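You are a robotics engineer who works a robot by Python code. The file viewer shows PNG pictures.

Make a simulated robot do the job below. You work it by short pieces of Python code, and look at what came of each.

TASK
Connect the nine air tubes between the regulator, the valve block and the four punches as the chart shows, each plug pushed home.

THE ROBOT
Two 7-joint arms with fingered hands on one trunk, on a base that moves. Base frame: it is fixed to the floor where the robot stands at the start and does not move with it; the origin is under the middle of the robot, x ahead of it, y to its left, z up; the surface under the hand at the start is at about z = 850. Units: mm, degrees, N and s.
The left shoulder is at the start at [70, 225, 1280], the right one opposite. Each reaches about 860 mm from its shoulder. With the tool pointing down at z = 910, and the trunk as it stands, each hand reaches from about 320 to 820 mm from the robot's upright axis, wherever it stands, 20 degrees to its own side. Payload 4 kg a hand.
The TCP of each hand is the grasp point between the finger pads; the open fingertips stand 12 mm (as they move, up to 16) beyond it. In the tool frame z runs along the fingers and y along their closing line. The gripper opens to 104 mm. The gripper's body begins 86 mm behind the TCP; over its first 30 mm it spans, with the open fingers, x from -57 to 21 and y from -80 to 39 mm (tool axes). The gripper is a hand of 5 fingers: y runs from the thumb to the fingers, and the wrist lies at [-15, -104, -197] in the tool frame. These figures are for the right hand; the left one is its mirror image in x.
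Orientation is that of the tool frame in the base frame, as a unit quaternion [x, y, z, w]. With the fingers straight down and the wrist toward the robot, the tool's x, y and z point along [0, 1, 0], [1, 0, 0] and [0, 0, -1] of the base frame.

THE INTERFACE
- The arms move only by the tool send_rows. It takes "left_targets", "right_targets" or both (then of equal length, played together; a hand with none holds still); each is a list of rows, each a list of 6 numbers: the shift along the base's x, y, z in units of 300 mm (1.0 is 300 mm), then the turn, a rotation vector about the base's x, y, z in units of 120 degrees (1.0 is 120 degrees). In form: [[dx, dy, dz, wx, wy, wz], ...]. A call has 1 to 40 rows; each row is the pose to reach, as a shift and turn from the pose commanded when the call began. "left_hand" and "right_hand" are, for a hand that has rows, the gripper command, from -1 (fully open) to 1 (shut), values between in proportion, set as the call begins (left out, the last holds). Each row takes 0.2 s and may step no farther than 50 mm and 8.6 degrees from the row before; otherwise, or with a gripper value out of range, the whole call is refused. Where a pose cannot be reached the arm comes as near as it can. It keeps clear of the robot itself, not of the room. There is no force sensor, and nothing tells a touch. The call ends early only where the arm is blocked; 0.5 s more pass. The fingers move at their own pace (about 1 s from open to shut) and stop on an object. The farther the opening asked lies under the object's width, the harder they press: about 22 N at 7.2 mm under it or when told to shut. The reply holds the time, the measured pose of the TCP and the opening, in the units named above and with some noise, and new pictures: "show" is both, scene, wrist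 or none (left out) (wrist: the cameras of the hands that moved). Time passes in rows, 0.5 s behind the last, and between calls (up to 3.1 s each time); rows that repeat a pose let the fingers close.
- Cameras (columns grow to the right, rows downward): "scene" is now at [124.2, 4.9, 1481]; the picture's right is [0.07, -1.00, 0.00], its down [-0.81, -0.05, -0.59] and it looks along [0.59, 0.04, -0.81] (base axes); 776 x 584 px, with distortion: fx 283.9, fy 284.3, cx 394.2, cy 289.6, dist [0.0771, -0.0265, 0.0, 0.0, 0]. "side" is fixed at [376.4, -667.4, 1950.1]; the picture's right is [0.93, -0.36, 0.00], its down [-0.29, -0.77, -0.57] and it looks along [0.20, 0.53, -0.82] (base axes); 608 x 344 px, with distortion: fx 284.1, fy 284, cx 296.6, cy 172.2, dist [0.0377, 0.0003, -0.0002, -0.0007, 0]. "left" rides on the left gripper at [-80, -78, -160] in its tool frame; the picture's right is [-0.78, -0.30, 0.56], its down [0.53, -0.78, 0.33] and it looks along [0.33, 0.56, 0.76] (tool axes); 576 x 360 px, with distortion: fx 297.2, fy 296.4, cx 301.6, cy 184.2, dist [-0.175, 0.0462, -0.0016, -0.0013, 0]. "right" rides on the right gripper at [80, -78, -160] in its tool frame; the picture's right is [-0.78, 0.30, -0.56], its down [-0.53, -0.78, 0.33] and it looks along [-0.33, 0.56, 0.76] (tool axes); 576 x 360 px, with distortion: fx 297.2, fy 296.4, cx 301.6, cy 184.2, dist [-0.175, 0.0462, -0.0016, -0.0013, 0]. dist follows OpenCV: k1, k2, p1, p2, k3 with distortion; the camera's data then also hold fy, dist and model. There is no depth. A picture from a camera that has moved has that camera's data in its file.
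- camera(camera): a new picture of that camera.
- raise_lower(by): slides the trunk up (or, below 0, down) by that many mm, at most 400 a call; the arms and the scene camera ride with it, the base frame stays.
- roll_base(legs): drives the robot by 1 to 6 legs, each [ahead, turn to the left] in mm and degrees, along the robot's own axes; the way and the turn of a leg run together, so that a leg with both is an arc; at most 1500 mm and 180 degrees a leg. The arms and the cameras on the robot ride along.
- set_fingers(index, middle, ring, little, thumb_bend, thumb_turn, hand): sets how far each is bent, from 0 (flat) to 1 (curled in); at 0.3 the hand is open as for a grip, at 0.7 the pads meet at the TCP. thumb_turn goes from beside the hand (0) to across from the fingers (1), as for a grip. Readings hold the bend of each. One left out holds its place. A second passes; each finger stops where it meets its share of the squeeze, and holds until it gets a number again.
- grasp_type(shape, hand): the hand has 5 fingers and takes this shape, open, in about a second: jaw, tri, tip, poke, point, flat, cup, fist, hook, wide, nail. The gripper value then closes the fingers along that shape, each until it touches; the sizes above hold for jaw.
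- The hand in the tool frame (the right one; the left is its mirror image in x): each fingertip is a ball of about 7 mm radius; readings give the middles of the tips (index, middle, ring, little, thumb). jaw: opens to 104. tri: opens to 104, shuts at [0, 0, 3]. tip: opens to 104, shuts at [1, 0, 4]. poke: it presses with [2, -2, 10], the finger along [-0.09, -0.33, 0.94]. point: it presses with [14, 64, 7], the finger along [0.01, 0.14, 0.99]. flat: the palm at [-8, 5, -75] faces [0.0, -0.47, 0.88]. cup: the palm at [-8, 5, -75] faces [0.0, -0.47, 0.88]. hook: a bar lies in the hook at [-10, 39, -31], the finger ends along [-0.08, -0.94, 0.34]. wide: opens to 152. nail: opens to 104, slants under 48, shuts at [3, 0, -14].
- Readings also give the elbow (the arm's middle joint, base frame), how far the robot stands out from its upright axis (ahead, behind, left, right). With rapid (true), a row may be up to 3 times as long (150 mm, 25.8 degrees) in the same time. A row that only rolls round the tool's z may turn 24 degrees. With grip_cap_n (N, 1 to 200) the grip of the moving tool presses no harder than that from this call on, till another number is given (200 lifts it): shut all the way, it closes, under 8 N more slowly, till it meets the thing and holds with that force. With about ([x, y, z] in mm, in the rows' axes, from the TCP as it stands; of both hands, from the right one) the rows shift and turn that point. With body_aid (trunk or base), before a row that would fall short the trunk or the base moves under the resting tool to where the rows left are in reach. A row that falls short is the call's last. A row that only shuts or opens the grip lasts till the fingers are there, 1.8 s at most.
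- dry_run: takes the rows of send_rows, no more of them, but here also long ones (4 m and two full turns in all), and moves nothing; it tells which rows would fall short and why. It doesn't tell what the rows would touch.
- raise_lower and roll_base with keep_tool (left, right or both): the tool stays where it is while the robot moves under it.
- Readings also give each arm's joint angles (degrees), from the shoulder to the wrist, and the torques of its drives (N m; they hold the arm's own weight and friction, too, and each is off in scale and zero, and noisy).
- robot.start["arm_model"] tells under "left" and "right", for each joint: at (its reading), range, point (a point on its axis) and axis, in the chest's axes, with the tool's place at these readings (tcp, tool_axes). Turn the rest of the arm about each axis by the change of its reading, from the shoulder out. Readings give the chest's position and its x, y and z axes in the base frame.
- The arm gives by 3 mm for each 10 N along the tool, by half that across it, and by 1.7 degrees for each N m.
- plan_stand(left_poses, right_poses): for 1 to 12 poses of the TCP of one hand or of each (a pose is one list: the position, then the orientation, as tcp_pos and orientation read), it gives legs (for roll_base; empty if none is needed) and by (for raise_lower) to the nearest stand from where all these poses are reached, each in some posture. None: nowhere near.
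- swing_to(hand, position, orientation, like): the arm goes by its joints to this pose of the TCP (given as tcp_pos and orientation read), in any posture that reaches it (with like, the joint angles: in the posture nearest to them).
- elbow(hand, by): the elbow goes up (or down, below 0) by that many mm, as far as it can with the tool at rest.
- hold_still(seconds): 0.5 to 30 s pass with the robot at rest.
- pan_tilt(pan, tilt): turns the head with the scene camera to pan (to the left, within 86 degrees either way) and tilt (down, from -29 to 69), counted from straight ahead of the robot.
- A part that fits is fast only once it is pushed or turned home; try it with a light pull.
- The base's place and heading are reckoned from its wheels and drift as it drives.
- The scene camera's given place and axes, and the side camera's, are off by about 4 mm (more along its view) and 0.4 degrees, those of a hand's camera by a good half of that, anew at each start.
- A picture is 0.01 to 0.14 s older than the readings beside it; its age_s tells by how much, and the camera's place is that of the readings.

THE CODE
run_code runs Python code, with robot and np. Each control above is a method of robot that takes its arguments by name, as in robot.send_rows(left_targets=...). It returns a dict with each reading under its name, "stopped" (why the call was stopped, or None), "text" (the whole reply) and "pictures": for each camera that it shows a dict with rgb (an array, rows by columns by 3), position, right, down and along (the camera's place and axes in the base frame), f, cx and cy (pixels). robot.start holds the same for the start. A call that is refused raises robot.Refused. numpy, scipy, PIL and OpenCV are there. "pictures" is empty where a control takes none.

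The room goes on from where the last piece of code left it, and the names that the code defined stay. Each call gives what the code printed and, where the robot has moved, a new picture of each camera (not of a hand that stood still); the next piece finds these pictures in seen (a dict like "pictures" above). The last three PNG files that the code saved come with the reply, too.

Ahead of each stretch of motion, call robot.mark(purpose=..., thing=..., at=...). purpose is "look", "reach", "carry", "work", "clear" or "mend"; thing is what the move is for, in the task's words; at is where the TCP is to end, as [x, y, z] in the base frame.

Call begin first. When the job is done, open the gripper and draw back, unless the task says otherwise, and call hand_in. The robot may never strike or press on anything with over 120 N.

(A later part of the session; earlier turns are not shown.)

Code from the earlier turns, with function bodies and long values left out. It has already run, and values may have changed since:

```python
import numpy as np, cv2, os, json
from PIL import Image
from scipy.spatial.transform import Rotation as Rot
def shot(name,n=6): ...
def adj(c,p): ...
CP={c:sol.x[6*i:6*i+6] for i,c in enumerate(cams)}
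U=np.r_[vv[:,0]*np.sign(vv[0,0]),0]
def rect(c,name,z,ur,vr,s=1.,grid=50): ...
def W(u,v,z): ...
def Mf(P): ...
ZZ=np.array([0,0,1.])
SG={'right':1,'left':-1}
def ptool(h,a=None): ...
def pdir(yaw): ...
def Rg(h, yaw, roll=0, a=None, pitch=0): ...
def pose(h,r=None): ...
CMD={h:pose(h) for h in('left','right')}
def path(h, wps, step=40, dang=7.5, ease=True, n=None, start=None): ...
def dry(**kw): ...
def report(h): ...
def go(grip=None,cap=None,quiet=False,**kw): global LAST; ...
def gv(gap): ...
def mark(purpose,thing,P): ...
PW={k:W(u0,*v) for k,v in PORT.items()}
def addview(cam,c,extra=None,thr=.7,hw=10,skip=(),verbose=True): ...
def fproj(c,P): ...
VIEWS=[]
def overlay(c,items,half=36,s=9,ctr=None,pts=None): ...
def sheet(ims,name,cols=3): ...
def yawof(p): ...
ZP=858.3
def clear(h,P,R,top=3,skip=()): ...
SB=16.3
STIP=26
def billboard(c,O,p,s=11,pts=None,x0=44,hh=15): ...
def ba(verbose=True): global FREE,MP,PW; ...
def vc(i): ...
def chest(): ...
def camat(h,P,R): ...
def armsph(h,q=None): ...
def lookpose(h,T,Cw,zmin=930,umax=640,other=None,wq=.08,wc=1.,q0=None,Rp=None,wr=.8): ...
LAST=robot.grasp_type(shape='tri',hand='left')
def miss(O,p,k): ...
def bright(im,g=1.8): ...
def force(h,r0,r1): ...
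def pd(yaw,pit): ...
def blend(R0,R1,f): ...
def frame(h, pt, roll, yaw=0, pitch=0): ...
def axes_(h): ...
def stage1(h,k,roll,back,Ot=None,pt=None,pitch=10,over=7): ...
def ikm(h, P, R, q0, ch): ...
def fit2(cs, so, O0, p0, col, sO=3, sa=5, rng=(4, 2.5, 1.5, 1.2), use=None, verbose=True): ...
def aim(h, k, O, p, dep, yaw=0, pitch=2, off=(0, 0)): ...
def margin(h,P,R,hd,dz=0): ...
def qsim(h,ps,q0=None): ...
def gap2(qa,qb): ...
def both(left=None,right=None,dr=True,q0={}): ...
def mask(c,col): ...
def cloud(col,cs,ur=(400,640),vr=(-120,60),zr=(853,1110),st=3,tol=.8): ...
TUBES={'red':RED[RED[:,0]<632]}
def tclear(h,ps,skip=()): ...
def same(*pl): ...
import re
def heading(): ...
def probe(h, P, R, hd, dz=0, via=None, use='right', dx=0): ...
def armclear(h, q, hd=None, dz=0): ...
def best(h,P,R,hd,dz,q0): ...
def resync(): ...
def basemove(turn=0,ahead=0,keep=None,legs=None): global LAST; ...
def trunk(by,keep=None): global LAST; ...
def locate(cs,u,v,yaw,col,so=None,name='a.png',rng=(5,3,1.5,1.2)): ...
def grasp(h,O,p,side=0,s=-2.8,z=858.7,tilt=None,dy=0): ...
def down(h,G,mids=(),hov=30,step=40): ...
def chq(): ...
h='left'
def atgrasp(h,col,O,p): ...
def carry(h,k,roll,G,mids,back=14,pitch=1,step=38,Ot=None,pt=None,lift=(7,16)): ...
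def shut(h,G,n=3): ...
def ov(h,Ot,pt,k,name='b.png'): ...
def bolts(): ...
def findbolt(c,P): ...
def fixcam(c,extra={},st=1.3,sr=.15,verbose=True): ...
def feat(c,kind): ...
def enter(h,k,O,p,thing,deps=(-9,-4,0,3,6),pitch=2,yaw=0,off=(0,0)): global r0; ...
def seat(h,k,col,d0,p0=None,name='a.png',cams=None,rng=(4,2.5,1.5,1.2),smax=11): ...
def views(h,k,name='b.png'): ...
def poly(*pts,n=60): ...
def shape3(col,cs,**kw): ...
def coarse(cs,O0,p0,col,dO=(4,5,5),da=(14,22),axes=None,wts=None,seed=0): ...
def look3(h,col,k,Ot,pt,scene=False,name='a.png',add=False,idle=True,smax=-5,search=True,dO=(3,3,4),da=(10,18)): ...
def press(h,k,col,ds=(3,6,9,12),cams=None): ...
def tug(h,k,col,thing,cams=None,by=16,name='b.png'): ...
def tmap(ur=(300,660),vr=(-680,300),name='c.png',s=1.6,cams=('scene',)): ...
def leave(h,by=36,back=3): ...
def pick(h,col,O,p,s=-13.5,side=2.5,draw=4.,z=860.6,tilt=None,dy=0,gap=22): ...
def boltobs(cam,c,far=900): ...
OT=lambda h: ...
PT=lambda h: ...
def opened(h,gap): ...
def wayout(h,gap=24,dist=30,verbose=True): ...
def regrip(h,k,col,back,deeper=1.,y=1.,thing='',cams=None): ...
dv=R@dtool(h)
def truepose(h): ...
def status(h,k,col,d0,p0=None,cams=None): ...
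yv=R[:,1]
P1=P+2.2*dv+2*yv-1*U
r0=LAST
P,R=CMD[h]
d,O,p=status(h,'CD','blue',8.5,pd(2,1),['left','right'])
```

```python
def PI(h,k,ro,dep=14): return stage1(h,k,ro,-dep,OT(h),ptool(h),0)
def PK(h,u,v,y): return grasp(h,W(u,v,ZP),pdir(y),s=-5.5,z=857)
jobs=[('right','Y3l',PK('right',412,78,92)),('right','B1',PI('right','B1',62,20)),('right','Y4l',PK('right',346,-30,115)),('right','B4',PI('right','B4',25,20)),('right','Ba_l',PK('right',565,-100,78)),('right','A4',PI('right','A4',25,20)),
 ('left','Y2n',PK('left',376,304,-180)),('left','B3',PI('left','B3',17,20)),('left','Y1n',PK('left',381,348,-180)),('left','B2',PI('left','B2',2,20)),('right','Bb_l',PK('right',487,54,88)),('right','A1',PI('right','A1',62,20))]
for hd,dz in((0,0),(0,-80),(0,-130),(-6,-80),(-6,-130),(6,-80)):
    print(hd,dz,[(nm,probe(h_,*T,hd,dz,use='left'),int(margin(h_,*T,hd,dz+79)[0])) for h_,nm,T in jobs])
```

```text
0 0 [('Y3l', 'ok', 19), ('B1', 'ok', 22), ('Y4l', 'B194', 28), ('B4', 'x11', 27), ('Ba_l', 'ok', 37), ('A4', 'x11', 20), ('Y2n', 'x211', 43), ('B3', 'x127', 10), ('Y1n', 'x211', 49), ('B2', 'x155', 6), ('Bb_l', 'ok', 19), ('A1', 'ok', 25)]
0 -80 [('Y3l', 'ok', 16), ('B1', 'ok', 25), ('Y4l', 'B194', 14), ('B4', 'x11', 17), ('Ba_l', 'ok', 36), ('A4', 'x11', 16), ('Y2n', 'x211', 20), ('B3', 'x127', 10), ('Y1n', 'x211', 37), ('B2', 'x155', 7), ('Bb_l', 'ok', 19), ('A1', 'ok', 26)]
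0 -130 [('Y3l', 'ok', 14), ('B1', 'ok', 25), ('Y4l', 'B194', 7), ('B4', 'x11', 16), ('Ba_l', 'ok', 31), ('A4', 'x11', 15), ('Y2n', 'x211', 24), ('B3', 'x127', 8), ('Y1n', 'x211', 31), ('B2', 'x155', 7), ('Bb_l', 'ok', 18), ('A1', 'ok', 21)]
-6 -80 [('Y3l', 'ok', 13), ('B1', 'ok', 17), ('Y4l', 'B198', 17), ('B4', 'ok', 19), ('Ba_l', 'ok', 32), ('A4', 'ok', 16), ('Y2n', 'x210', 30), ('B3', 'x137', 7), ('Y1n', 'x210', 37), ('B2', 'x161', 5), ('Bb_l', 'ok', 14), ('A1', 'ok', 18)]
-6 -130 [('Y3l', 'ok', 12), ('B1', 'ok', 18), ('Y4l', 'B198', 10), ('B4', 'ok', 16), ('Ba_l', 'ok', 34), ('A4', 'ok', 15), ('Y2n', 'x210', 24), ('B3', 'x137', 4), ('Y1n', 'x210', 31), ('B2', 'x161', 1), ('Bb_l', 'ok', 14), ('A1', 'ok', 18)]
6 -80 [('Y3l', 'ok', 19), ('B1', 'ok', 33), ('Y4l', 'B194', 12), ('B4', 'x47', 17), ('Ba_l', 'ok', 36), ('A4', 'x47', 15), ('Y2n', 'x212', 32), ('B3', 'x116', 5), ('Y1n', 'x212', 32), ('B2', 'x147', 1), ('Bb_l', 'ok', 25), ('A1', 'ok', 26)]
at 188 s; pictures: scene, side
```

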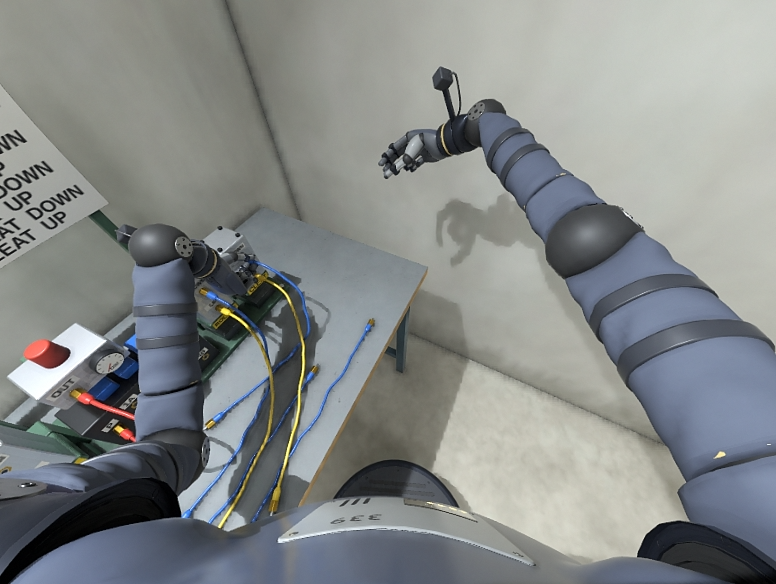

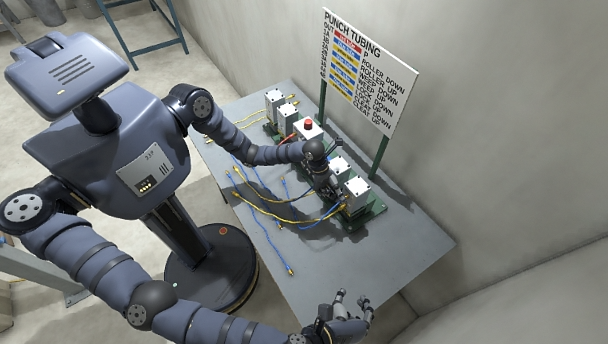

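```python
def probe(h,P,R,hd,dz=0,use='left',dx=0,full=False):
    c,Rch=chest(); Q=Rot.from_rotvec(ZZ*np.radians(hd)).as_matrix(); Pl=Q.T@(P-c-ZZ*dz)-[dx,0,0]; Rl=Q.T@R
    if h!=use: S=np.diag([1,-1,1.]); Pl=S@Pl; Rl=S@Rl@np.diag([-1,1,1.])
    P2=c+Rch@Pl; R2=Rch@Rl; a0=np.degrees(np.arctan2(U[1],U[0]))
    Rn=Rch@Rg(use,(70*SG[use])-a0,15); Pn=c+Rch@[540,-60*SG[use],-400]
    w=[(Pn,Rn),((Pn+P2)/2*[1,1,0]+ZZ*(P2[2]+30),blend(Rn,R2,.5)),(P2,R2)]
    t=dry(**{use:w}); m=re.search(r'row (\d)[^(]*\(row \d: ([^;]*); short by ([\d.]+) mm and ([\d.]+)',t)
    return 'ok' if t.startswith('every') else (t if full or not m else 'r%s %s %.0f/%.0f'%(m.group(1),m.group(2)[:8].replace('the arm ','body').replace('joint ','j'),float(m.group(3)),float(m.group(4))))
for hd,dz in((0,0),(0,-80),(-6,0),(-6,-80),(-6,-130),(6,-80)):
    print(hd,dz,[(nm,probe(h_,*T,hd,dz)) for h_,nm,T in jobs])
```

```text
0 0 [('Y3l', 'ok'), ('B1', 'ok'), ('Y4l', 'r3 body 85/185'), ('B4', 'ok'), ('Ba_l', 'ok'), ('A4', 'ok'), ('Y2n', 'r2 body 127/169'), ('B3', 'ok'), ('Y1n', 'r2 body 135/168'), ('B2', 'ok'), ('Bb_l', 'ok'), ('A1', 'ok')]
0 -80 [('Y3l', 'ok'), ('B1', 'ok'), ('Y4l', 'r3 body 85/185'), ('B4', 'ok'), ('Ba_l', 'ok'), ('A4', 'ok'), ('Y2n', 'r2 body 122/170'), ('B3', 'ok'), ('Y1n', 'r2 body 130/168'), ('B2', 'ok'), ('Bb_l', 'ok'), ('A1', 'ok')]
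-6 0 [('Y3l', 'ok'), ('B1', 'ok'), ('Y4l', 'r3 body 89/184'), ('B4', 'ok'), ('Ba_l', 'ok'), ('A4', 'ok'), ('Y2n', 'r2 body 138/171'), ('B3', 'ok'), ('Y1n', 'r2 body 146/169'), ('B2', 'ok'), ('Bb_l', 'ok'), ('A1', 'ok')]
-6 -80 [('Y3l', 'ok'), ('B1', 'ok'), ('Y4l', 'r3 body 89/184'), ('B4', 'ok'), ('Ba_l', 'ok'), ('A4', 'ok'), ('Y2n', 'r2 body 134/172'), ('B3', 'ok'), ('Y1n', 'r2 body 142/170'), ('B2', 'ok'), ('Bb_l', 'ok'), ('A1', 'ok')]
-6 -130 [('Y3l', 'ok'), ('B1', 'ok'), ('Y4l', 'r3 body 90/185'), ('B4', 'ok'), ('Ba_l', 'ok'), ('A4', 'ok'), ('Y2n', 'r2 body 138/172'), ('B3', 'ok'), ('Y1n', 'r2 body 146/170'), ('B2', 'ok'), ('Bb_l', 'ok'), ('A1', 'ok')]
6 -80 [('Y3l', 'ok'), ('B1', 'ok'), ('Y4l', 'r3 body 82/187'), ('B4', 'ok'), ('Ba_l', 'ok'), ('A4', 'ok'), ('Y2n', 'r2 body 110/169'), ('B3', 'ok'), ('Y1n', 'r2 body 117/167'), ('B2', 'ok'), ('Bb_l', 'ok'), ('A1', 'ok')]
at 188 s; pictures: scene, side
```

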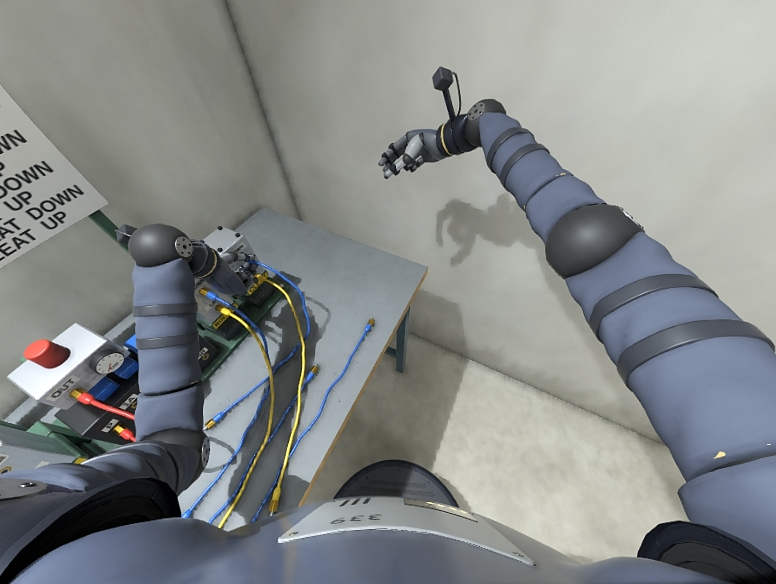

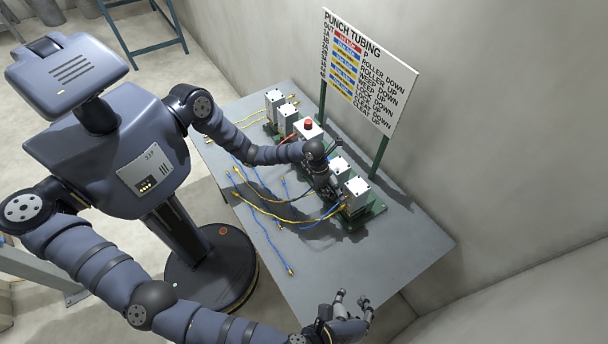

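```python
def rows(h,ps):
    P0,R0=CMD[h]; out=[]; w0=np.zeros(3)
    for P,R in ps:
        w=Rot.from_matrix(R@R0.T).as_rotvec(); a=np.linalg.norm(w)
        if a>1e-6:
            w2=w*(1-2*np.pi/a)
            if np.linalg.norm(w2-w0)<np.linalg.norm(w-w0): w=w2
        w0=w; out.append([float(x) for x in np.r_[(P-P0)/300,np.degrees(w)/120]])
    return out
for hd,dz in((0,0),(0,-80),(-6,0),(8,0),(15,0),(25,0)):
    print(hd,dz,[(nm,probe(h_,*T,hd,dz)) for h_,nm,T in jobs if hd>0 or nm in('Y4l','Y2n','Y1n')])
```

```text
0 0 [('Y4l', 'ok'), ('Y2n', 'ok'), ('Y1n', 'ok')]
0 -80 [('Y4l', 'ok'), ('Y2n', 'ok'), ('Y1n', 'ok')]
-6 0 [('Y4l', 'ok'), ('Y2n', 'ok'), ('Y1n', 'ok')]
8 0 [('Y3l', 'ok'), ('B1', 'ok'), ('Y4l', 'ok'), ('B4', 'ok'), ('Ba_l', 'ok'), ('A4', 'ok'), ('Y2n', 'ok'), ('B3', 'r3 body 21/10'), ('Y1n', 'ok'), ('B2', 'r3 body 21/13'), ('Bb_l', 'ok'), ('A1', 'ok')]
15 0 [('Y3l', 'ok'), ('B1', 'ok'), ('Y4l', 'ok'), ('B4', 'ok'), ('Ba_l', 'ok'), ('A4', 'ok'), ('Y2n', 'ok'), ('B3', 'r3 body 62/19'), ('Y1n', 'ok'), ('B2', 'r3 body 53/21'), ('Bb_l', 'ok'), ('A1', 'ok')]
25 0 [('Y3l', 'ok'), ('B1', 'ok'), ('Y4l', 'ok'), ('B4', 'ok'), ('Ba_l', 'ok'), ('A4', 'ok'), ('Y2n', 'ok'), ('B3', 'r3 body 120/22'), ('Y1n', 'ok'), ('B2', 'r3 body 110/25'), ('Bb_l', 'ok'), ('A1', 'ok')]
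at 188 s; pictures: scene, side
```

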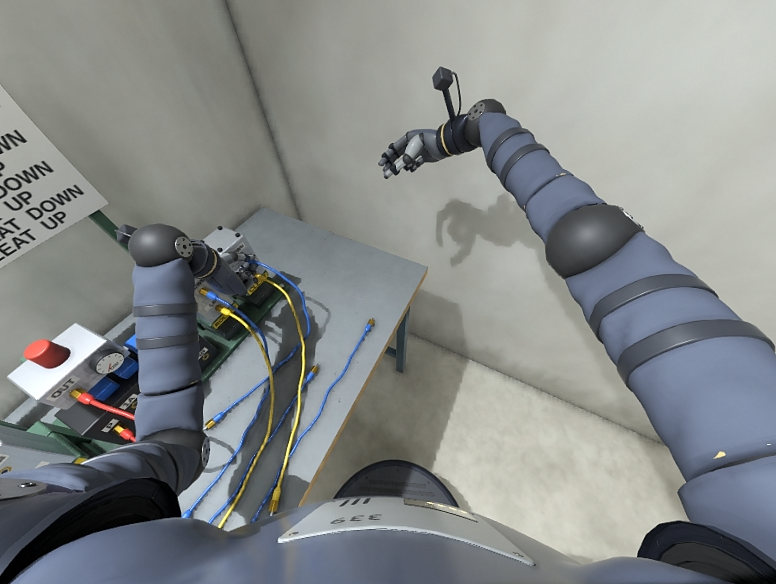

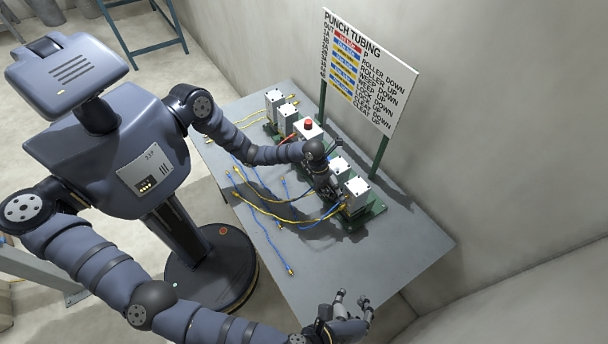

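```python
def pre(P,R,turn):
    c=chest()[0]; Q=Rot.from_rotvec(-ZZ*np.radians(turn)).as_matrix(); return c+Q@(P-c),Q@R
TUBES['ba']=poly((630,-398,1050),(585,-405,1030),(535,-410,975),(505,-385,910),(505,-320,865),(530,-220,856))
turn=-3-heading(); R1=frame('left',ptool('left'),80,15)
A=pre(W(480,235,1110),R1,turn); B=pre(W(400,-70,1020),Rg('right',88,0),turn); print(Mf(A[0]),Mf(B[0]))
l0,w0=wayout('left',gap=24); R0=CMD['left'][1]
pl=l0+path('left',[w0,(W(575,-330,1115),blend(R0,A[1],.4)),A]); pr=path('right',[B],step=30)
qs=both(pl,pr); print(tclear('left',pl[3:]),[clear('left',*q,top=1)[0][:2] for q in pl[:7]])
for hd in np.linspace(heading(),-3,7): print(round(hd),armclear('left',qs['left'][-1],hd),armclear('right',qs['right'][-1],hd))
```

```text
[ 528.25 -175.84 1110.  ] [ 237.13 -296.99 1020.  ]
way out: clear 3.9 tubes 13 ang 0 roll 0 back 24
left 10 margin 9 end q [-32  28  52 131  88 -97 123] clear (-4.5, 'plugCD', 30)
right 17 margin 10 end q [  59   19 -101  134   18  -98  101] clear (296.2, 'plugCD', 24)
arms apart 220 at 16
['every row is in reach']
{'red': (34, 6), 'y3': (97, 0), 'bb': (37, 0), 'y4': (115, 0), 'ba': (70, 0)} [(-4.5, 'plugCD'), (3.5, 'plugRD'), (19.6, 'plugRD'), (34.9, 'plugRD'), (47.7, 'plugRD'), (58.8, 'plugRD'), (76.0, 'gauge')]
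-56 ((58, 'gauge'), (34, 'red'), 1068) ((399, 'R'), (247, 'y4'), 1008)
-47 ((67, 'gauge'), (11, 'red'), 1068) ((355, 'R'), (211, 'y4'), 1008)
-38 ((72, 'L'), (34, 'red'), 1068) ((316, 'R'), (181, 'y4'), 1008)
-29 ((87, 'L'), (89, 'red'), 1068) ((278, 'gauge'), (160, 'y3'), 1008)
-21 ((113, 'W'), (157, 'red'), 1068) ((241, 'gauge'), (145, 'red'), 1008)
-12 ((140, 'W'), (223, 'red'), 1068) ((218, 'gauge'), (99, 'red'), 1008)
-3 ((175, 'W'), (284, 'red'), 1068) ((206, 'gauge'), (70, 'red'), 1008)
at 188 s; pictures: scene, side
```

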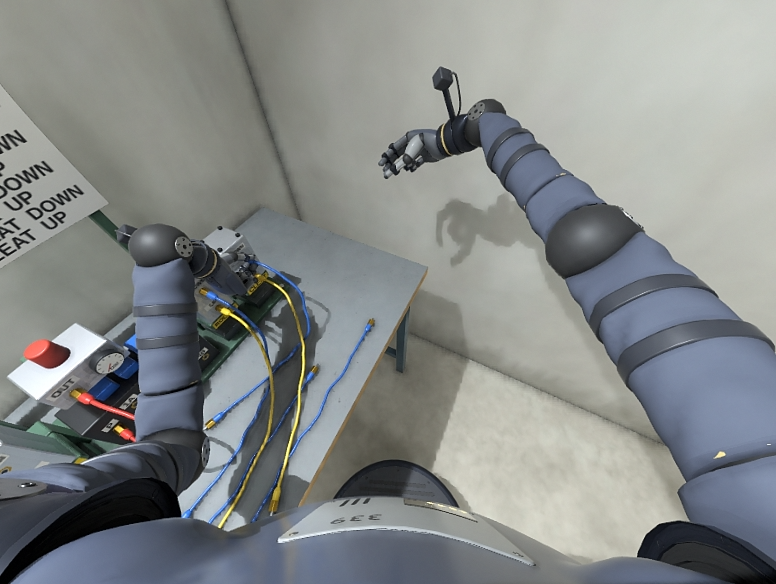

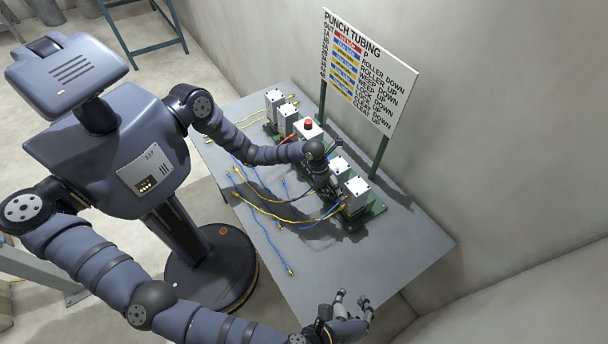

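```python
A=pre(W(480,235,1132),R1,turn); pl=l0+path('left',[w0,(W(575,-330,1120),blend(R0,A[1],.4)),A],step=30)
mark('clear','blue tube, plug at CLEAT DOWN',A[0]); go(left=pl,right=pr,grip=gv(23))
res=[(armclear('left',LAST['left_joint angles'],hd),armclear('right',LAST['right_joint angles'],hd)) for hd in np.linspace(heading(),-3,9)]; print(res[::2])
if min(min(a[0][0],b[0][0]) for a,b in res)>25 and min(min(a[1][0],b[1][0]) for a,b in res)>10:
    mark('reach','yellow tube for 1B, left plug',W(400,-70,1020)); basemove(turn); print(report('left'));print(report('right'))
```

```text
left: uvz [ 529.06 -173.67 1130.2 ] err [ 0.81  2.18 -1.8 ] rot [-0.06 -0.01  0.09] gap 22.5 q [-33, 31, 55, 132, 92, -97, 126] chest z 1358.9
right: uvz [ 236.5  -295.21 1018.8 ] err [-0.63  1.78 -1.2 ] rot [-0.06 -0.25 -0.07] gap 22.9 q [60, 18, -102, 134, 17, -98, 102] chest z 1358.9
[(((61, 'gauge'), (51, 'red'), 1080), ((400, 'R'), (247, 'y4'), 1007)), (((75, 'reg'), (37, 'red'), 1080), ((336, 'R'), (194, 'y4'), 1007)), (((90, 'L'), (102, 'red'), 1080), ((278, 'gauge'), (160, 'y3'), 1007)), (((128, 'W'), (203, 'red'), 1080), ((228, 'gauge'), (119, 'red'), 1007)), (((178, 'W'), (296, 'red'), 1080), ((207, 'gauge'), (71, 'red'), 1007))]
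base [91.9, -0.7, -2.2] stopped None
scene 12 {'A1': [3.5, 0.4], 'B1': [1.5, 0.5], 'A2': [2.3, 0.0], 'B2': [2.1, -0.0], 'A3': [2.6, 0.1], 'B3': [2.0, 0.1], 'A4': [2.4, 0.3], 'B4': [2.2, 0.4], 'WD': [3.0, -1.3], 'WU': [2.7, -1.3], 'LD': [2.7, -0.8], 'LU': [2.4, -0.8]}
rms 0.48 MP [ 668.32   12.76  -63.12   44.    950.67  898.72  -19.18  940.56  -49.1  1067.3 ] EP [array([0.23, 5.16, 0.75])] L [ 0.77  3.43 -3.28 -0.13  0.08  0.18] R [ 1.07 -0.33  4.75  0.05  0.19  0.17] last [ 0.02  0.01  0.01 -0.01 -0.01  0.01]
left: uvz [ 478.43  239.14 1130.8 ] err [0. 0. 0.] rot [0. 0. 0.] gap 22.5 q [-33, 31, 55, 132, 92, -97, 126] chest z 1358.9
right: uvz [ 399.52  -69.04 1019.3 ] err [0. 0. 0.] rot [0. 0. 0.] gap 22.9 q [60, 18, -102, 134, 18, -98, 102] chest z 1358.9
at 195 s; pictures: scene, right, left, side
```

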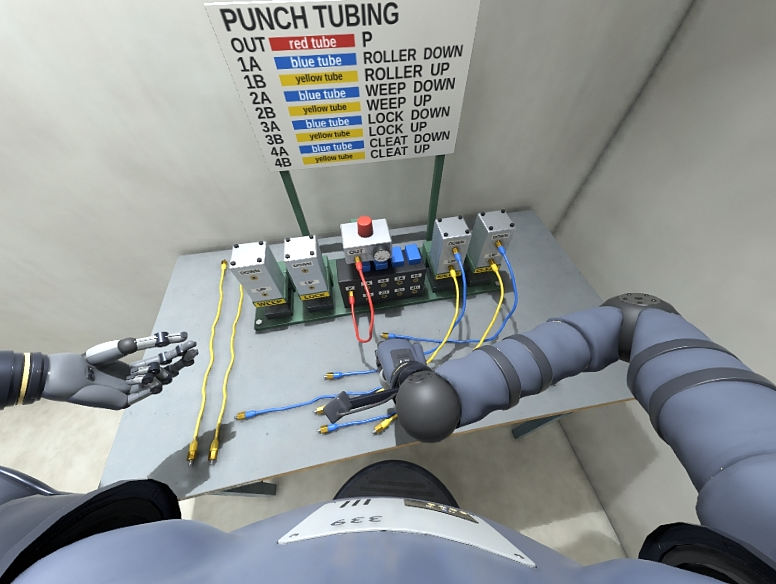

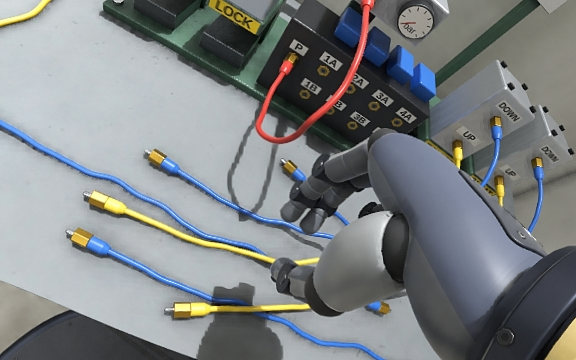

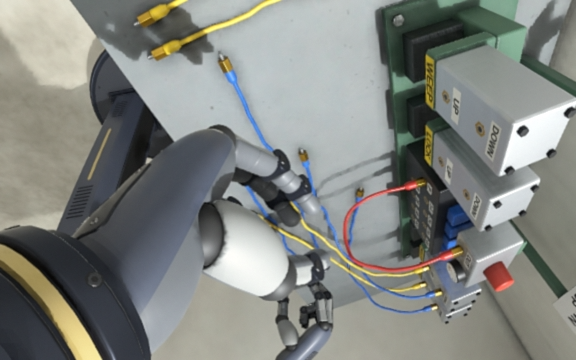

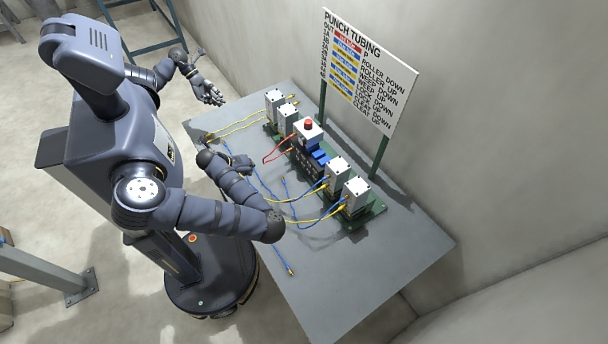

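```python
def prune(thr=.75):
    n=0
    for v in VIEWS[-6:]:
        for k,e in list(v.get('e',{}).items()):
            if k in PW and np.abs(e).max()>thr and k in v['obs']: del v['obs'][k]; n+=1
    return n
iS=len(VIEWS)-1; VIEWS[iS]['obs'].update(boltobs('scene',VIEWS[iS]['c']))
iR=addview('right',shot('right',8),hw=5); c=shot('left',8); iL=addview('left',c,hw=5,extra=boltobs('left',c,400)); ba(False); print('pruned',prune()); ba(True)
sheet([bright(rect(vc(i),None,ZP,(300,660),(-480,280),1.9,50),1.15) for i in(iR,)],'c.png',1)
h='right'; O,p=locate([vc(iR)],412,78,93,'yellow')
```

```text
right 5 {'A1': [-0.0, 0.3], 'B1': [-0.1, 0.4], 'A3': [-0.2, 0.4], 'B3': [-0.2, 0.4], 'A4': [-0.2, 0.4]}
left 13 {'A1': [-0.4, 0.4], 'A2': [-0.3, 0.6], 'A3': [-0.2, 0.7], 'B3': [0.1, 0.2], 'A4': [-0.1, 0.5], 'B4': [-0.1, 0.5], 'WD': [-0.7, 0.7], 'WU': [-0.4, 0.8], 'LD': [-0.4, 0.8], 'LU': [-0.4, 0.6]}
pruned 1
rms 0.46 MP [ 668.72   12.73  -62.56   44.    950.6   898.66  -18.6   940.49  -48.54 1067.25] EP [array([0.25, 5.35, 0.73])] L [ 0.55  3.39 -3.22 -0.15  0.09  0.19] R [ 0.96 -0.34  4.83  0.05  0.2   0.18] last [-0.09  0.13  0.01 -0.03  0.    0.01]
plug [412.19  78.35 858.33] yaw 94.7 pitch 0.4 x [ 0.34 -0.21  0.03  1.67  0.43  0.26] sd [0.22 0.13 0.3  0.76 0.97] n [34] cost 25.5
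at 195 s; pictures: c.png, a.png
```

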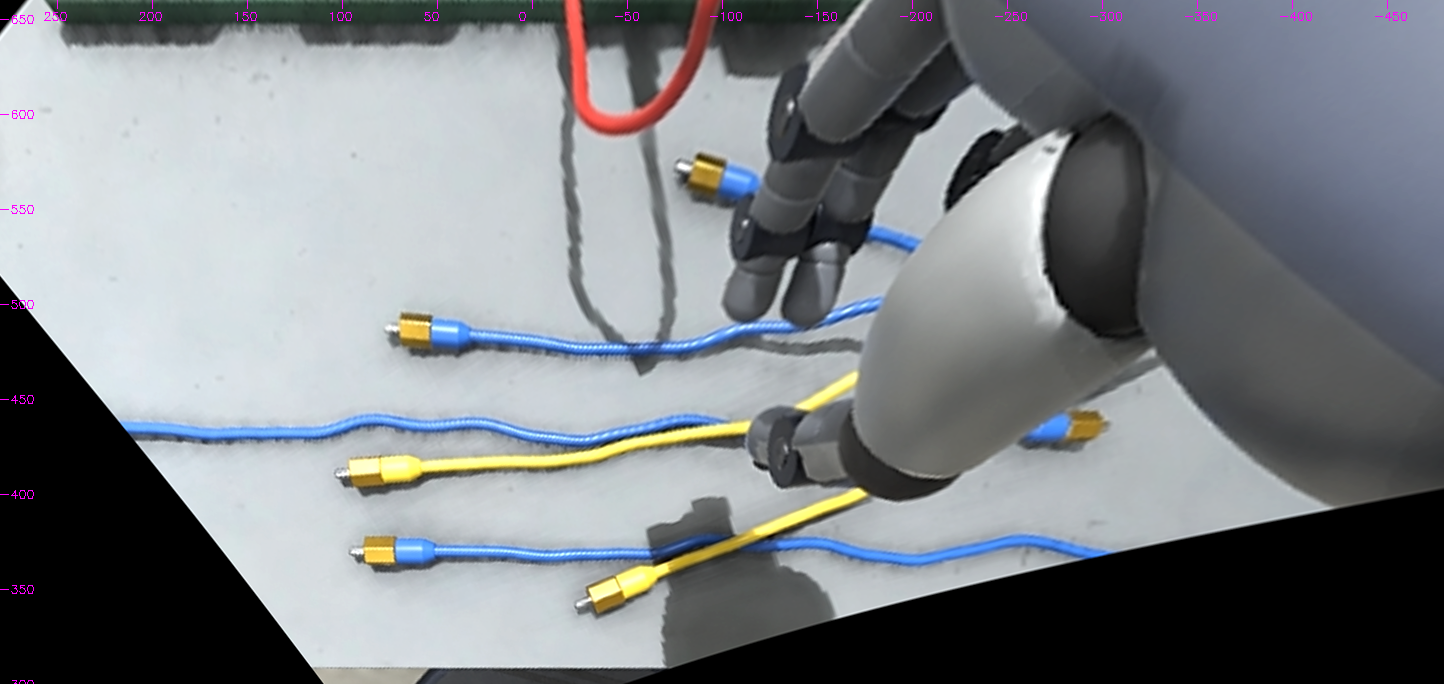

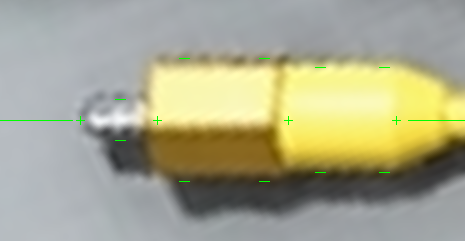

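```python
G=grasp(h,O,p,side=0,s=-5.5,z=860.3); pr=path(h,[(G[0]+ZZ*60+W(0,-25,0),G[1]),(G[0]+ZZ*26,G[1])])
m1=[(420,40,900,88,0,0),(435,-60,945,62,10,0),(490,-125,935,35,35,0),(570,-92,905,12,56,0)]
ps=carry(h,'B1',62,G,m1,pt=ptool(h),back=17,pitch=2); qr=qsim(h,pr+[G]+ps)[0]; print(tclear(h,ps),min(clear(h,*q)[0] for q in ps),clear(h,ps[-1][0]+31*U,ps[-1][1]))
extra=[ikm(h,*T,qr[-1],chq())[0] for T in(PK(h,346,-30,115),PK(h,567,-101,78),PK(h,487,52,88))]
oth=np.vstack([armsph(h,q) for q in qr[4::3]+extra[:2]])
PL,RL,qL=lookpose('left',PW['B2']-20*U,W(590,270,1030),other=oth,Rp=CMD['left'][1],zmin=895,wr=.4)
cc=camat('left',PL,RL); print({k:fproj(cc,PW[k][None])[0].round() for k in('B1','B4','A4','A1')})
pl=path('left',[(PL,RL)],step=30); qs=both(pl,pr+[G]); print(gap2([qs['left'][-1]],qr).min(), dry(right=[pr[-1],G]+ps).split('\n')[0])
```

```text
{'red': (31, 6), 'y3': (36, 14), 'bb': (55, 13), 'y4': (89, 9), 'ba': (72, 14)} (24.4, 'plate', 22) [(2.8, 'block', 22), (13.3, 'plate', 22), (23.2, 'gauge', 9)]
look q [-14.  16.  16. 107.  60. -78. 114.] tcp [563.64 101.8  933.41] cam [ 589.95  270.05 1030.15] px [[408.65 267.25]] z [ 0.34 -0.93 -0.14] y [-0.07  0.12 -0.99] pen [0.03 0.   0.   0.  ] turn 3.4233382181641834
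{'B1': array([425., 248.]), 'B4': array([420., 284.]), 'A4': array([434., 316.]), 'A1': array([445., 289.])}
left 10 margin 13 end q [-15  19  13 107  62 -75 116] clear (73.8, 'W', 1)
right 8 margin 13 end q [  41   -2 -107   94    1  -78   96] clear (179.6, 'plugP', 21)
arms apart 70 at 9
['every row is in reach']
65 every row is in reach
at 195 s; pictures: scene, side
```

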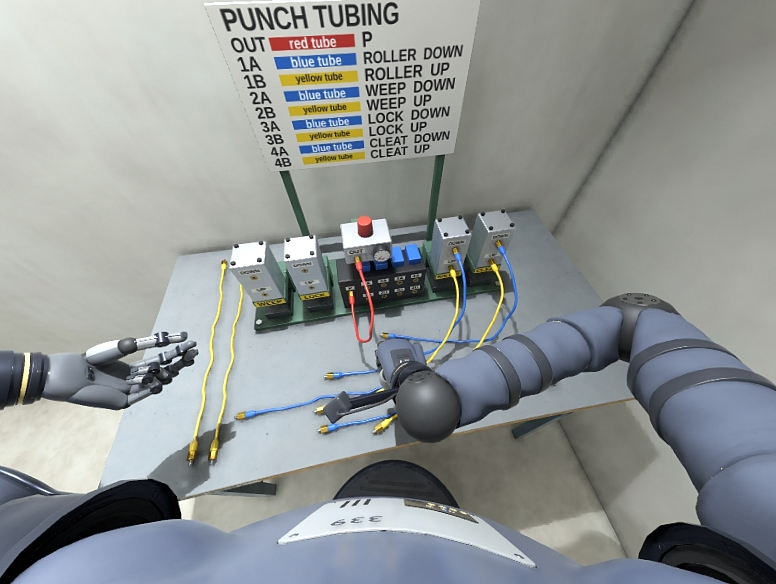

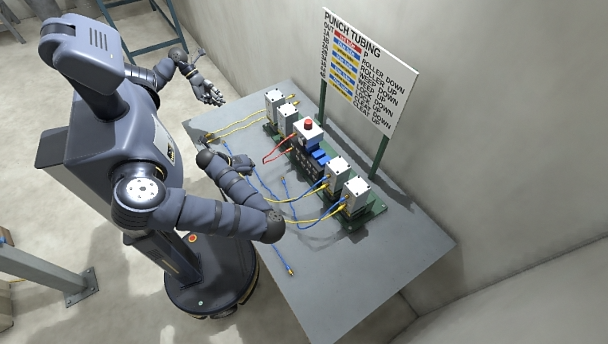

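```python
mark('reach','yellow tube for 1B, left plug',G[0]); ok=go(left=pl,right=path(h,[(G[0]+ZZ*60+W(0,-25,0),G[1]),(G[0]+ZZ*26,G[1])],step=28))
O,p=atgrasp(h,'yellow',O,p)
if ok and np.linalg.norm(pose(h)[0]-CMD[h][0])<5: G2,Ot,pt=pick(h,'yellow',O,p,s=-6,side=.5,draw=5,z=860.3,gap=21)
```

```text
left: uvz [562.91 100.64 935.  ] err [-0.73 -1.16  1.59] rot [ 0.18 -0.11 -0.13] gap 22.5 q [-15, 20, 13, 107, 62, -75, 116] chest z 1358.1
right: uvz [411.94  72.21 886.5 ] err [-0.69  0.06  0.2 ] rot [0.08 0.07 0.15] gap 22.9 q [44, -3, -108, 98, 4, -82, 97] chest z 1358.1
plug [412.9   78.2  858.33] yaw 94.0 in hand [ 4.26 -1.01 29.35] [ 0.77 -0.22] tips z [np.float64(884.8), np.float64(882.8), np.float64(884.6)]
right: uvz [414.55  71.51 863.9 ] err [ 0.75 -0.02  3.6 ] rot [-0.02 -0.31  0.26] gap 22.2 q [38, -2, -105, 94, -1, -79, 94] chest z 1359.5
right: uvz [408.29  71.49 861.7 ] err [-0.53  0.31  1.49] rot [ 0.06 -0.23  0.27] gap 12.6 q [38, -1, -105, 94, -2, -79, 94] chest z 1359.0
[0.67, 0.67, 0.97, 0.97, 0.66, 1.0] [[8.7, 11.9, 4.0], [-8.3, 12.2, 2.5], [-25.0, -6.7, -58.3], [-36.7, -8.1, -63.4], [-0.5, -10.7, 1.5]]
plug [405.94  77.77 859.09] yaw 101.6 pitch 0.7 x [ 1.27 -1.99 -0.2  -7.39 -0.8   0.07] sd [0.19 0.24 0.49 0.77 0.91] n [29] cost 25.0
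right in hand (p,y,d): joint [ 6.27 -1.99  3.3 ] dir deg [-7.33 -0.79] | index [ 9.07 11.9   3.07] middle [-7.99 12.2   3.35] thumb [ -0.34 -10.7    1.54]
at 200 s; pictures: scene, right, left, side, a.png
```

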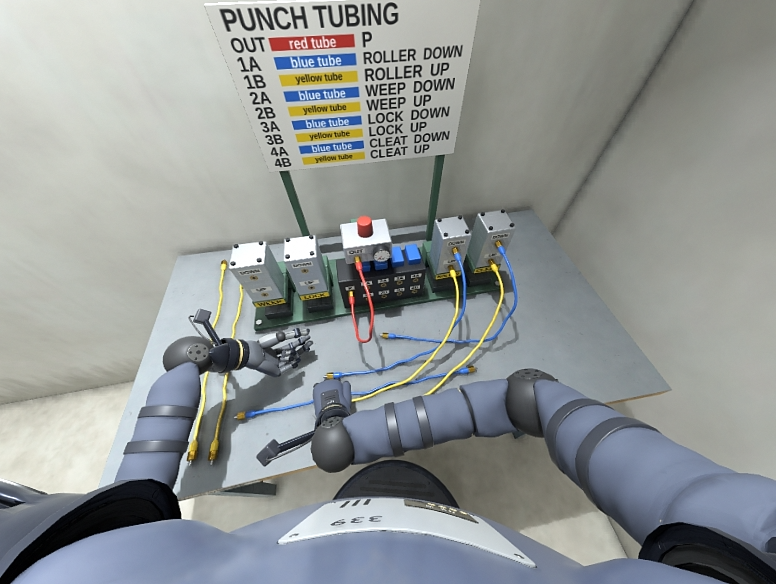

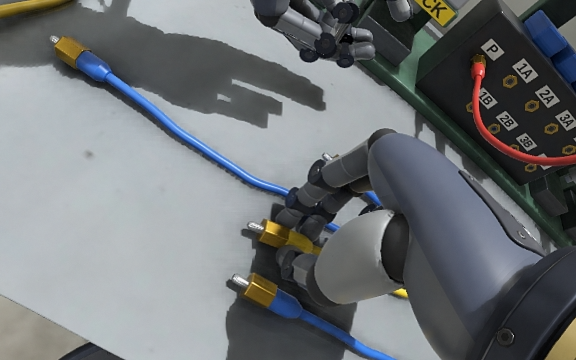

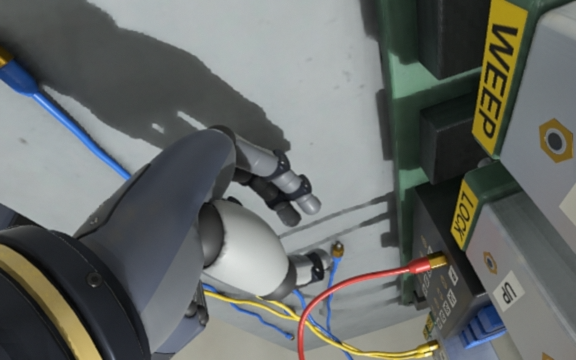

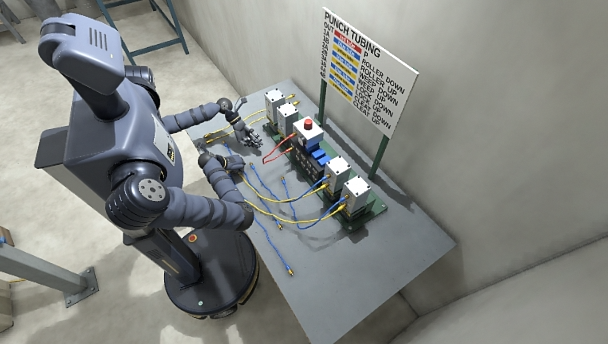

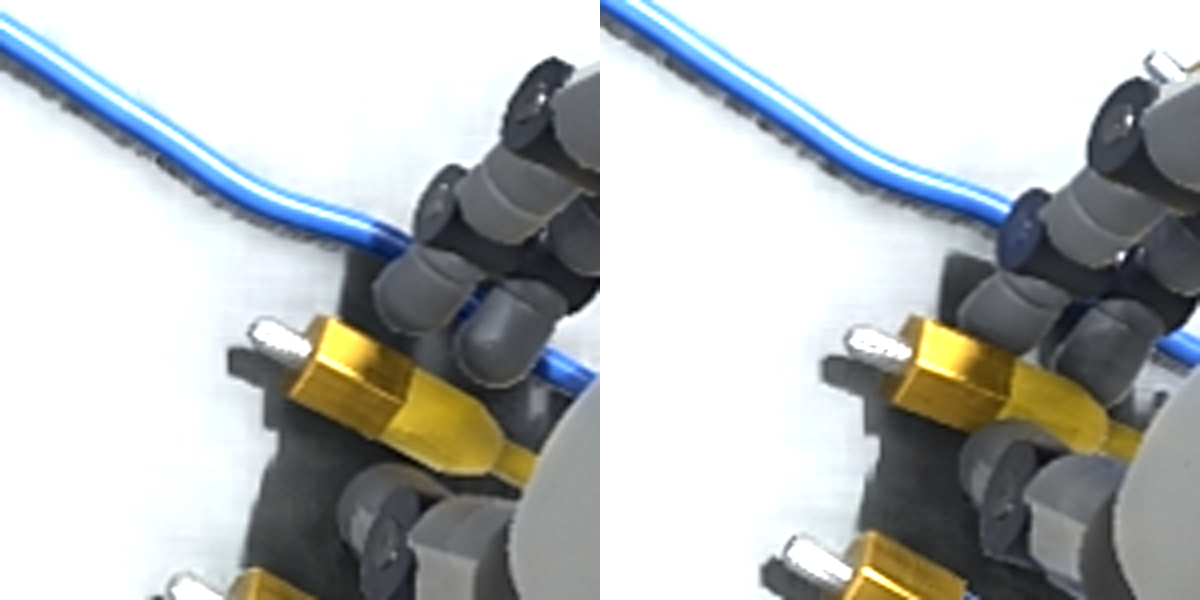

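```python
OR=np.array([6.3,-1.5,4.])@axes_(h)
ps=carry(h,'B1',62,G2,m1,Ot=OR,pt=PT(h),back=17,pitch=2,step=34); mark('carry','yellow tube, plug to 1B',ps[-1][0]); go(right=ps); print(LAST['right_fingertips'])
Ot,pt,O,p=look3(h,'yellow','B1',OR,PT(h),add=True)
```

```text
right: uvz [617.88 -66.28 898.  ] err [-1.44  0.31  0.12] rot [ 0.02  0.03 -0.14] gap 4.8 q [34, 0, -42, 64, 44, -78, 116] chest z 1358.8
[[8.9, 10.3, 4.8], [-10.4, 11.0, 4.2], [-25.2, -4.6, -65.7], [-37.7, -4.7, -71.3], [-0.5, -12.0, 2.8]]
tip-port [-17.19   0.29   2.58] yaw -1.9 pitch 9.2 | in hand [ 8.25 -4.01  4.66] [-9.55 -5.07] | shifts [1.1, 0.1, 0.0] bolts 0 [0. 0. 0.] ports [7, 7]
at 204 s; pictures: scene, right, side, a.png
```

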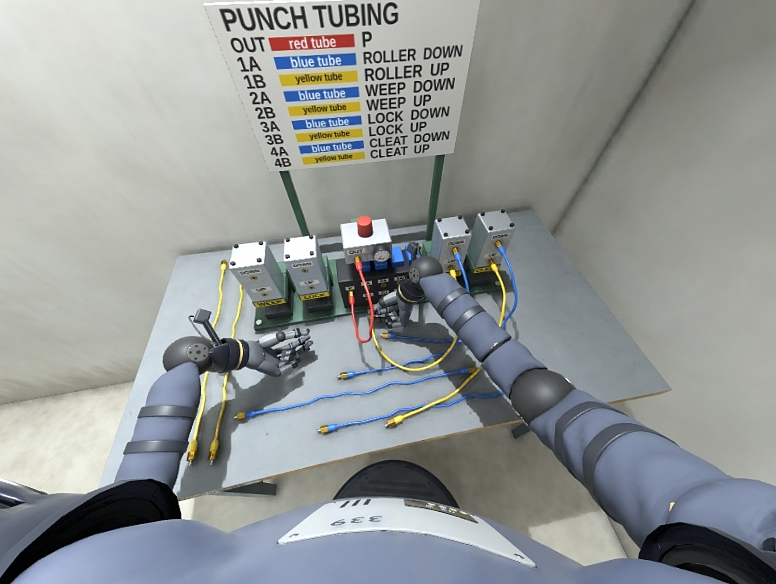

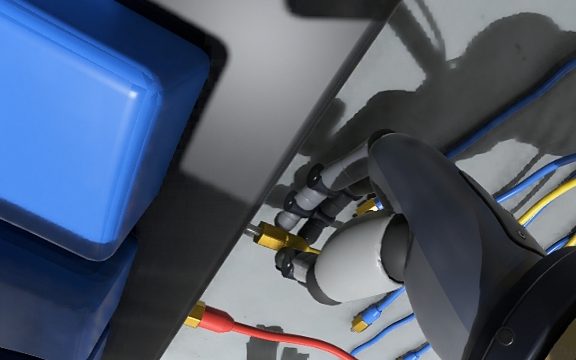

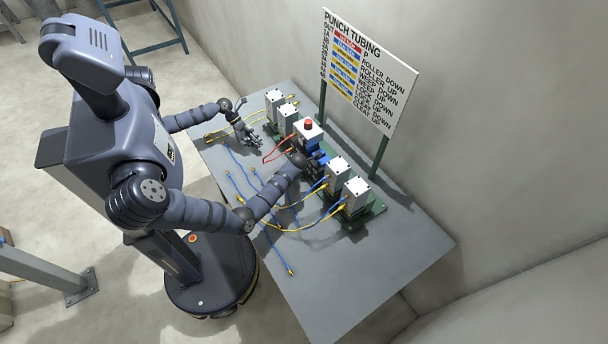

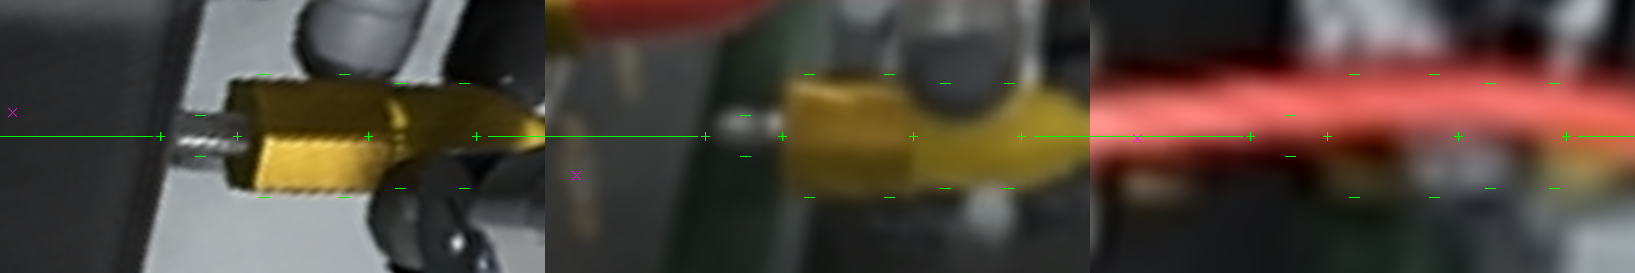

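```python
PCOL={'P':'red','OUT':'red'}; PCOL.update({k:('blue' if k[0]=='A' or k[1]=='D' else 'yellow') for k in PW if k not in PCOL})
def plugshift(c,k,smax=11,sa=3):
    O0=PW[k]-U*SB; O,p,Os=fit2([c],[3.],O0,U,PCOL[k],1.,sa,(3,2,1.5,1.2),[lambda s:s<smax],verbose=False,pivot=k)
    t=miss(O,p,k)[1]; return Os[0]+p*SB-PW[k],Os[0],p
def moved(c,s): c2=dict(c); c2['position']=c['position']-s; return c2
c1=shot(h,8); cO=adj(c1,CP[h]); cI=vc(len(VIEWS)-2); print({k:e.round(1).tolist() for k,e in VIEWS[-2]['e'].items()})
ims=[]
for c in(cO,cI):
    s,Op,pp=plugshift(c,'P'); vd=PW['P']-c['position']; vd/=np.linalg.norm(vd); n=np.cross(U,vd); n/=np.linalg.norm(n); print('P seen off by',Mf(s),'across %.1f'%(s@n),Mf(n),'yaw %.1f pitch %.1f'%(yawof(pp),np.degrees(np.arcsin(pp[2])))); ims.append(billboard(c,Op,pp,pts=[PW['P']],x0=30,s=9))
sheet(ims,'a.png'); Image.fromarray(bright(overlay(cI,[(O,p)],half=40,s=12,ctr=PW['B1']-10*U,pts=[PW[k] for k in('B1','B2','B3','B4','A1','A2','A3')]),2.2)).save('b.png')
```

```text
{'A1': [0.2, 0.0], 'B1': [0.0, 0.3], 'A2': [0.3, 0.6], 'A3': [-0.1, -0.4], 'A4': [-0.4, -0.4], 'WU': [-0.0, -0.1], 'LU': [-0.0, 0.1]}
P seen off by [-1.09 -0.41 -0.04] across -0.2 [-0.    0.53  0.85] yaw -3.9 pitch 5.9
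P seen off by [-0.58 -0.09  0.03] across -0.1 [-0.    0.32 -0.95] yaw 0.4 pitch 3.0
at 204 s; pictures: a.png, b.png
```

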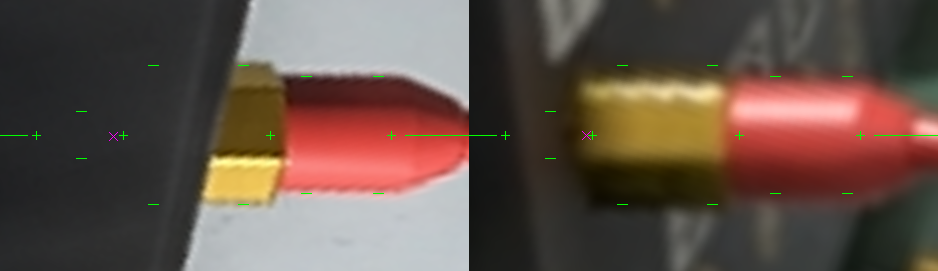

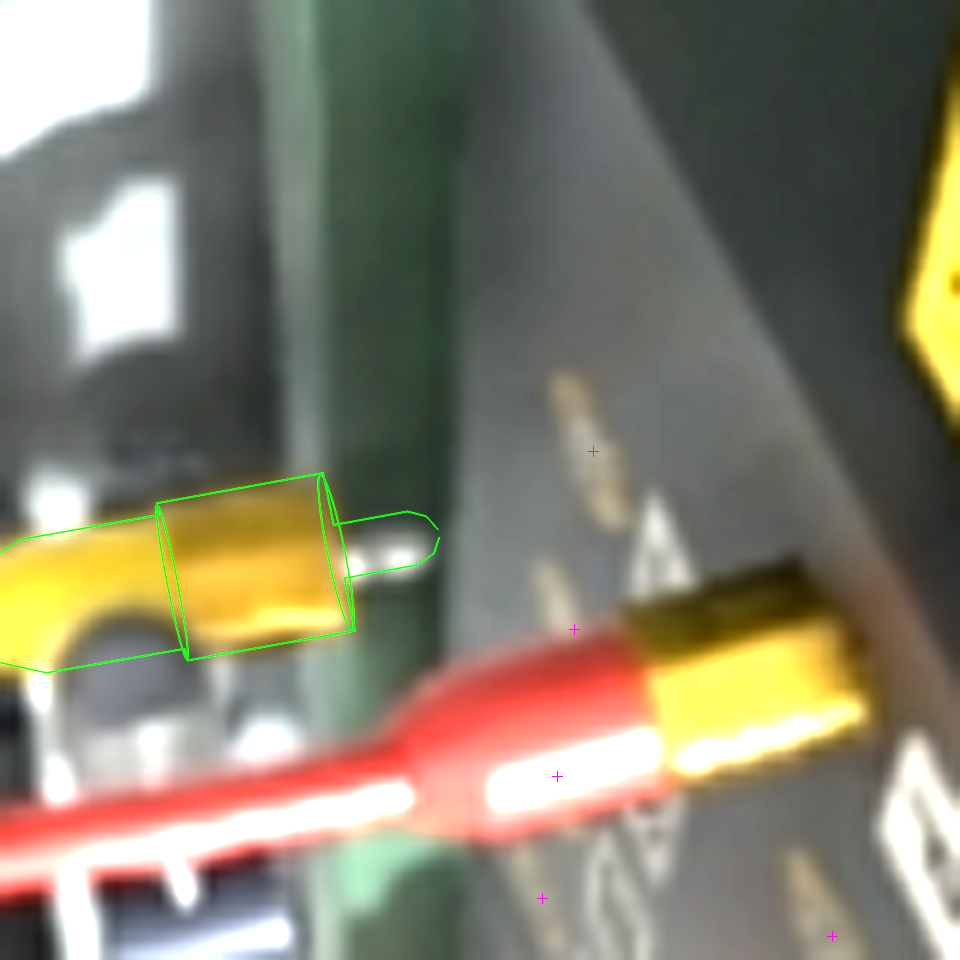

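```python
print(clear(h,*aim(h,'B1',O,p,14,-2,4),top=3))
enter(h,'B1',O,p,'yellow tube, plug into 1B',deps=(-11,-6,-2,1.5,5,8),pitch=4,yaw=-2); d,O,p=seat(h,'B1','yellow',4,p0=pd(-2,4)); views(h,'B1')
```

```text
[(-3.8, 'block', 33), (11.3, 'plate', 22), (14.2, 'gauge', 9)]
right: uvz [640.56 -67.68 896.6 ] err [-3.73 -0.63 -1.63] rot [-0.24  0.31  0.16] gap 4.4 q [45, -2, -50, 49, 56, -76, 116] chest z 1358.8
F [ 6.27 -0.84  2.68] [[8.9, 10.3, 4.8], [-11.4, 10.6, 4.1], [-25.2, -4.6, -65.7], [-37.7, -4.7, -71.3], [-2.1, -10.2, 3.9]]
depth 3.3 miss [ 0. -0.] yaw -3.7 pitch 8.4
at 206 s; pictures: scene, right, side, a.png, b.png
```

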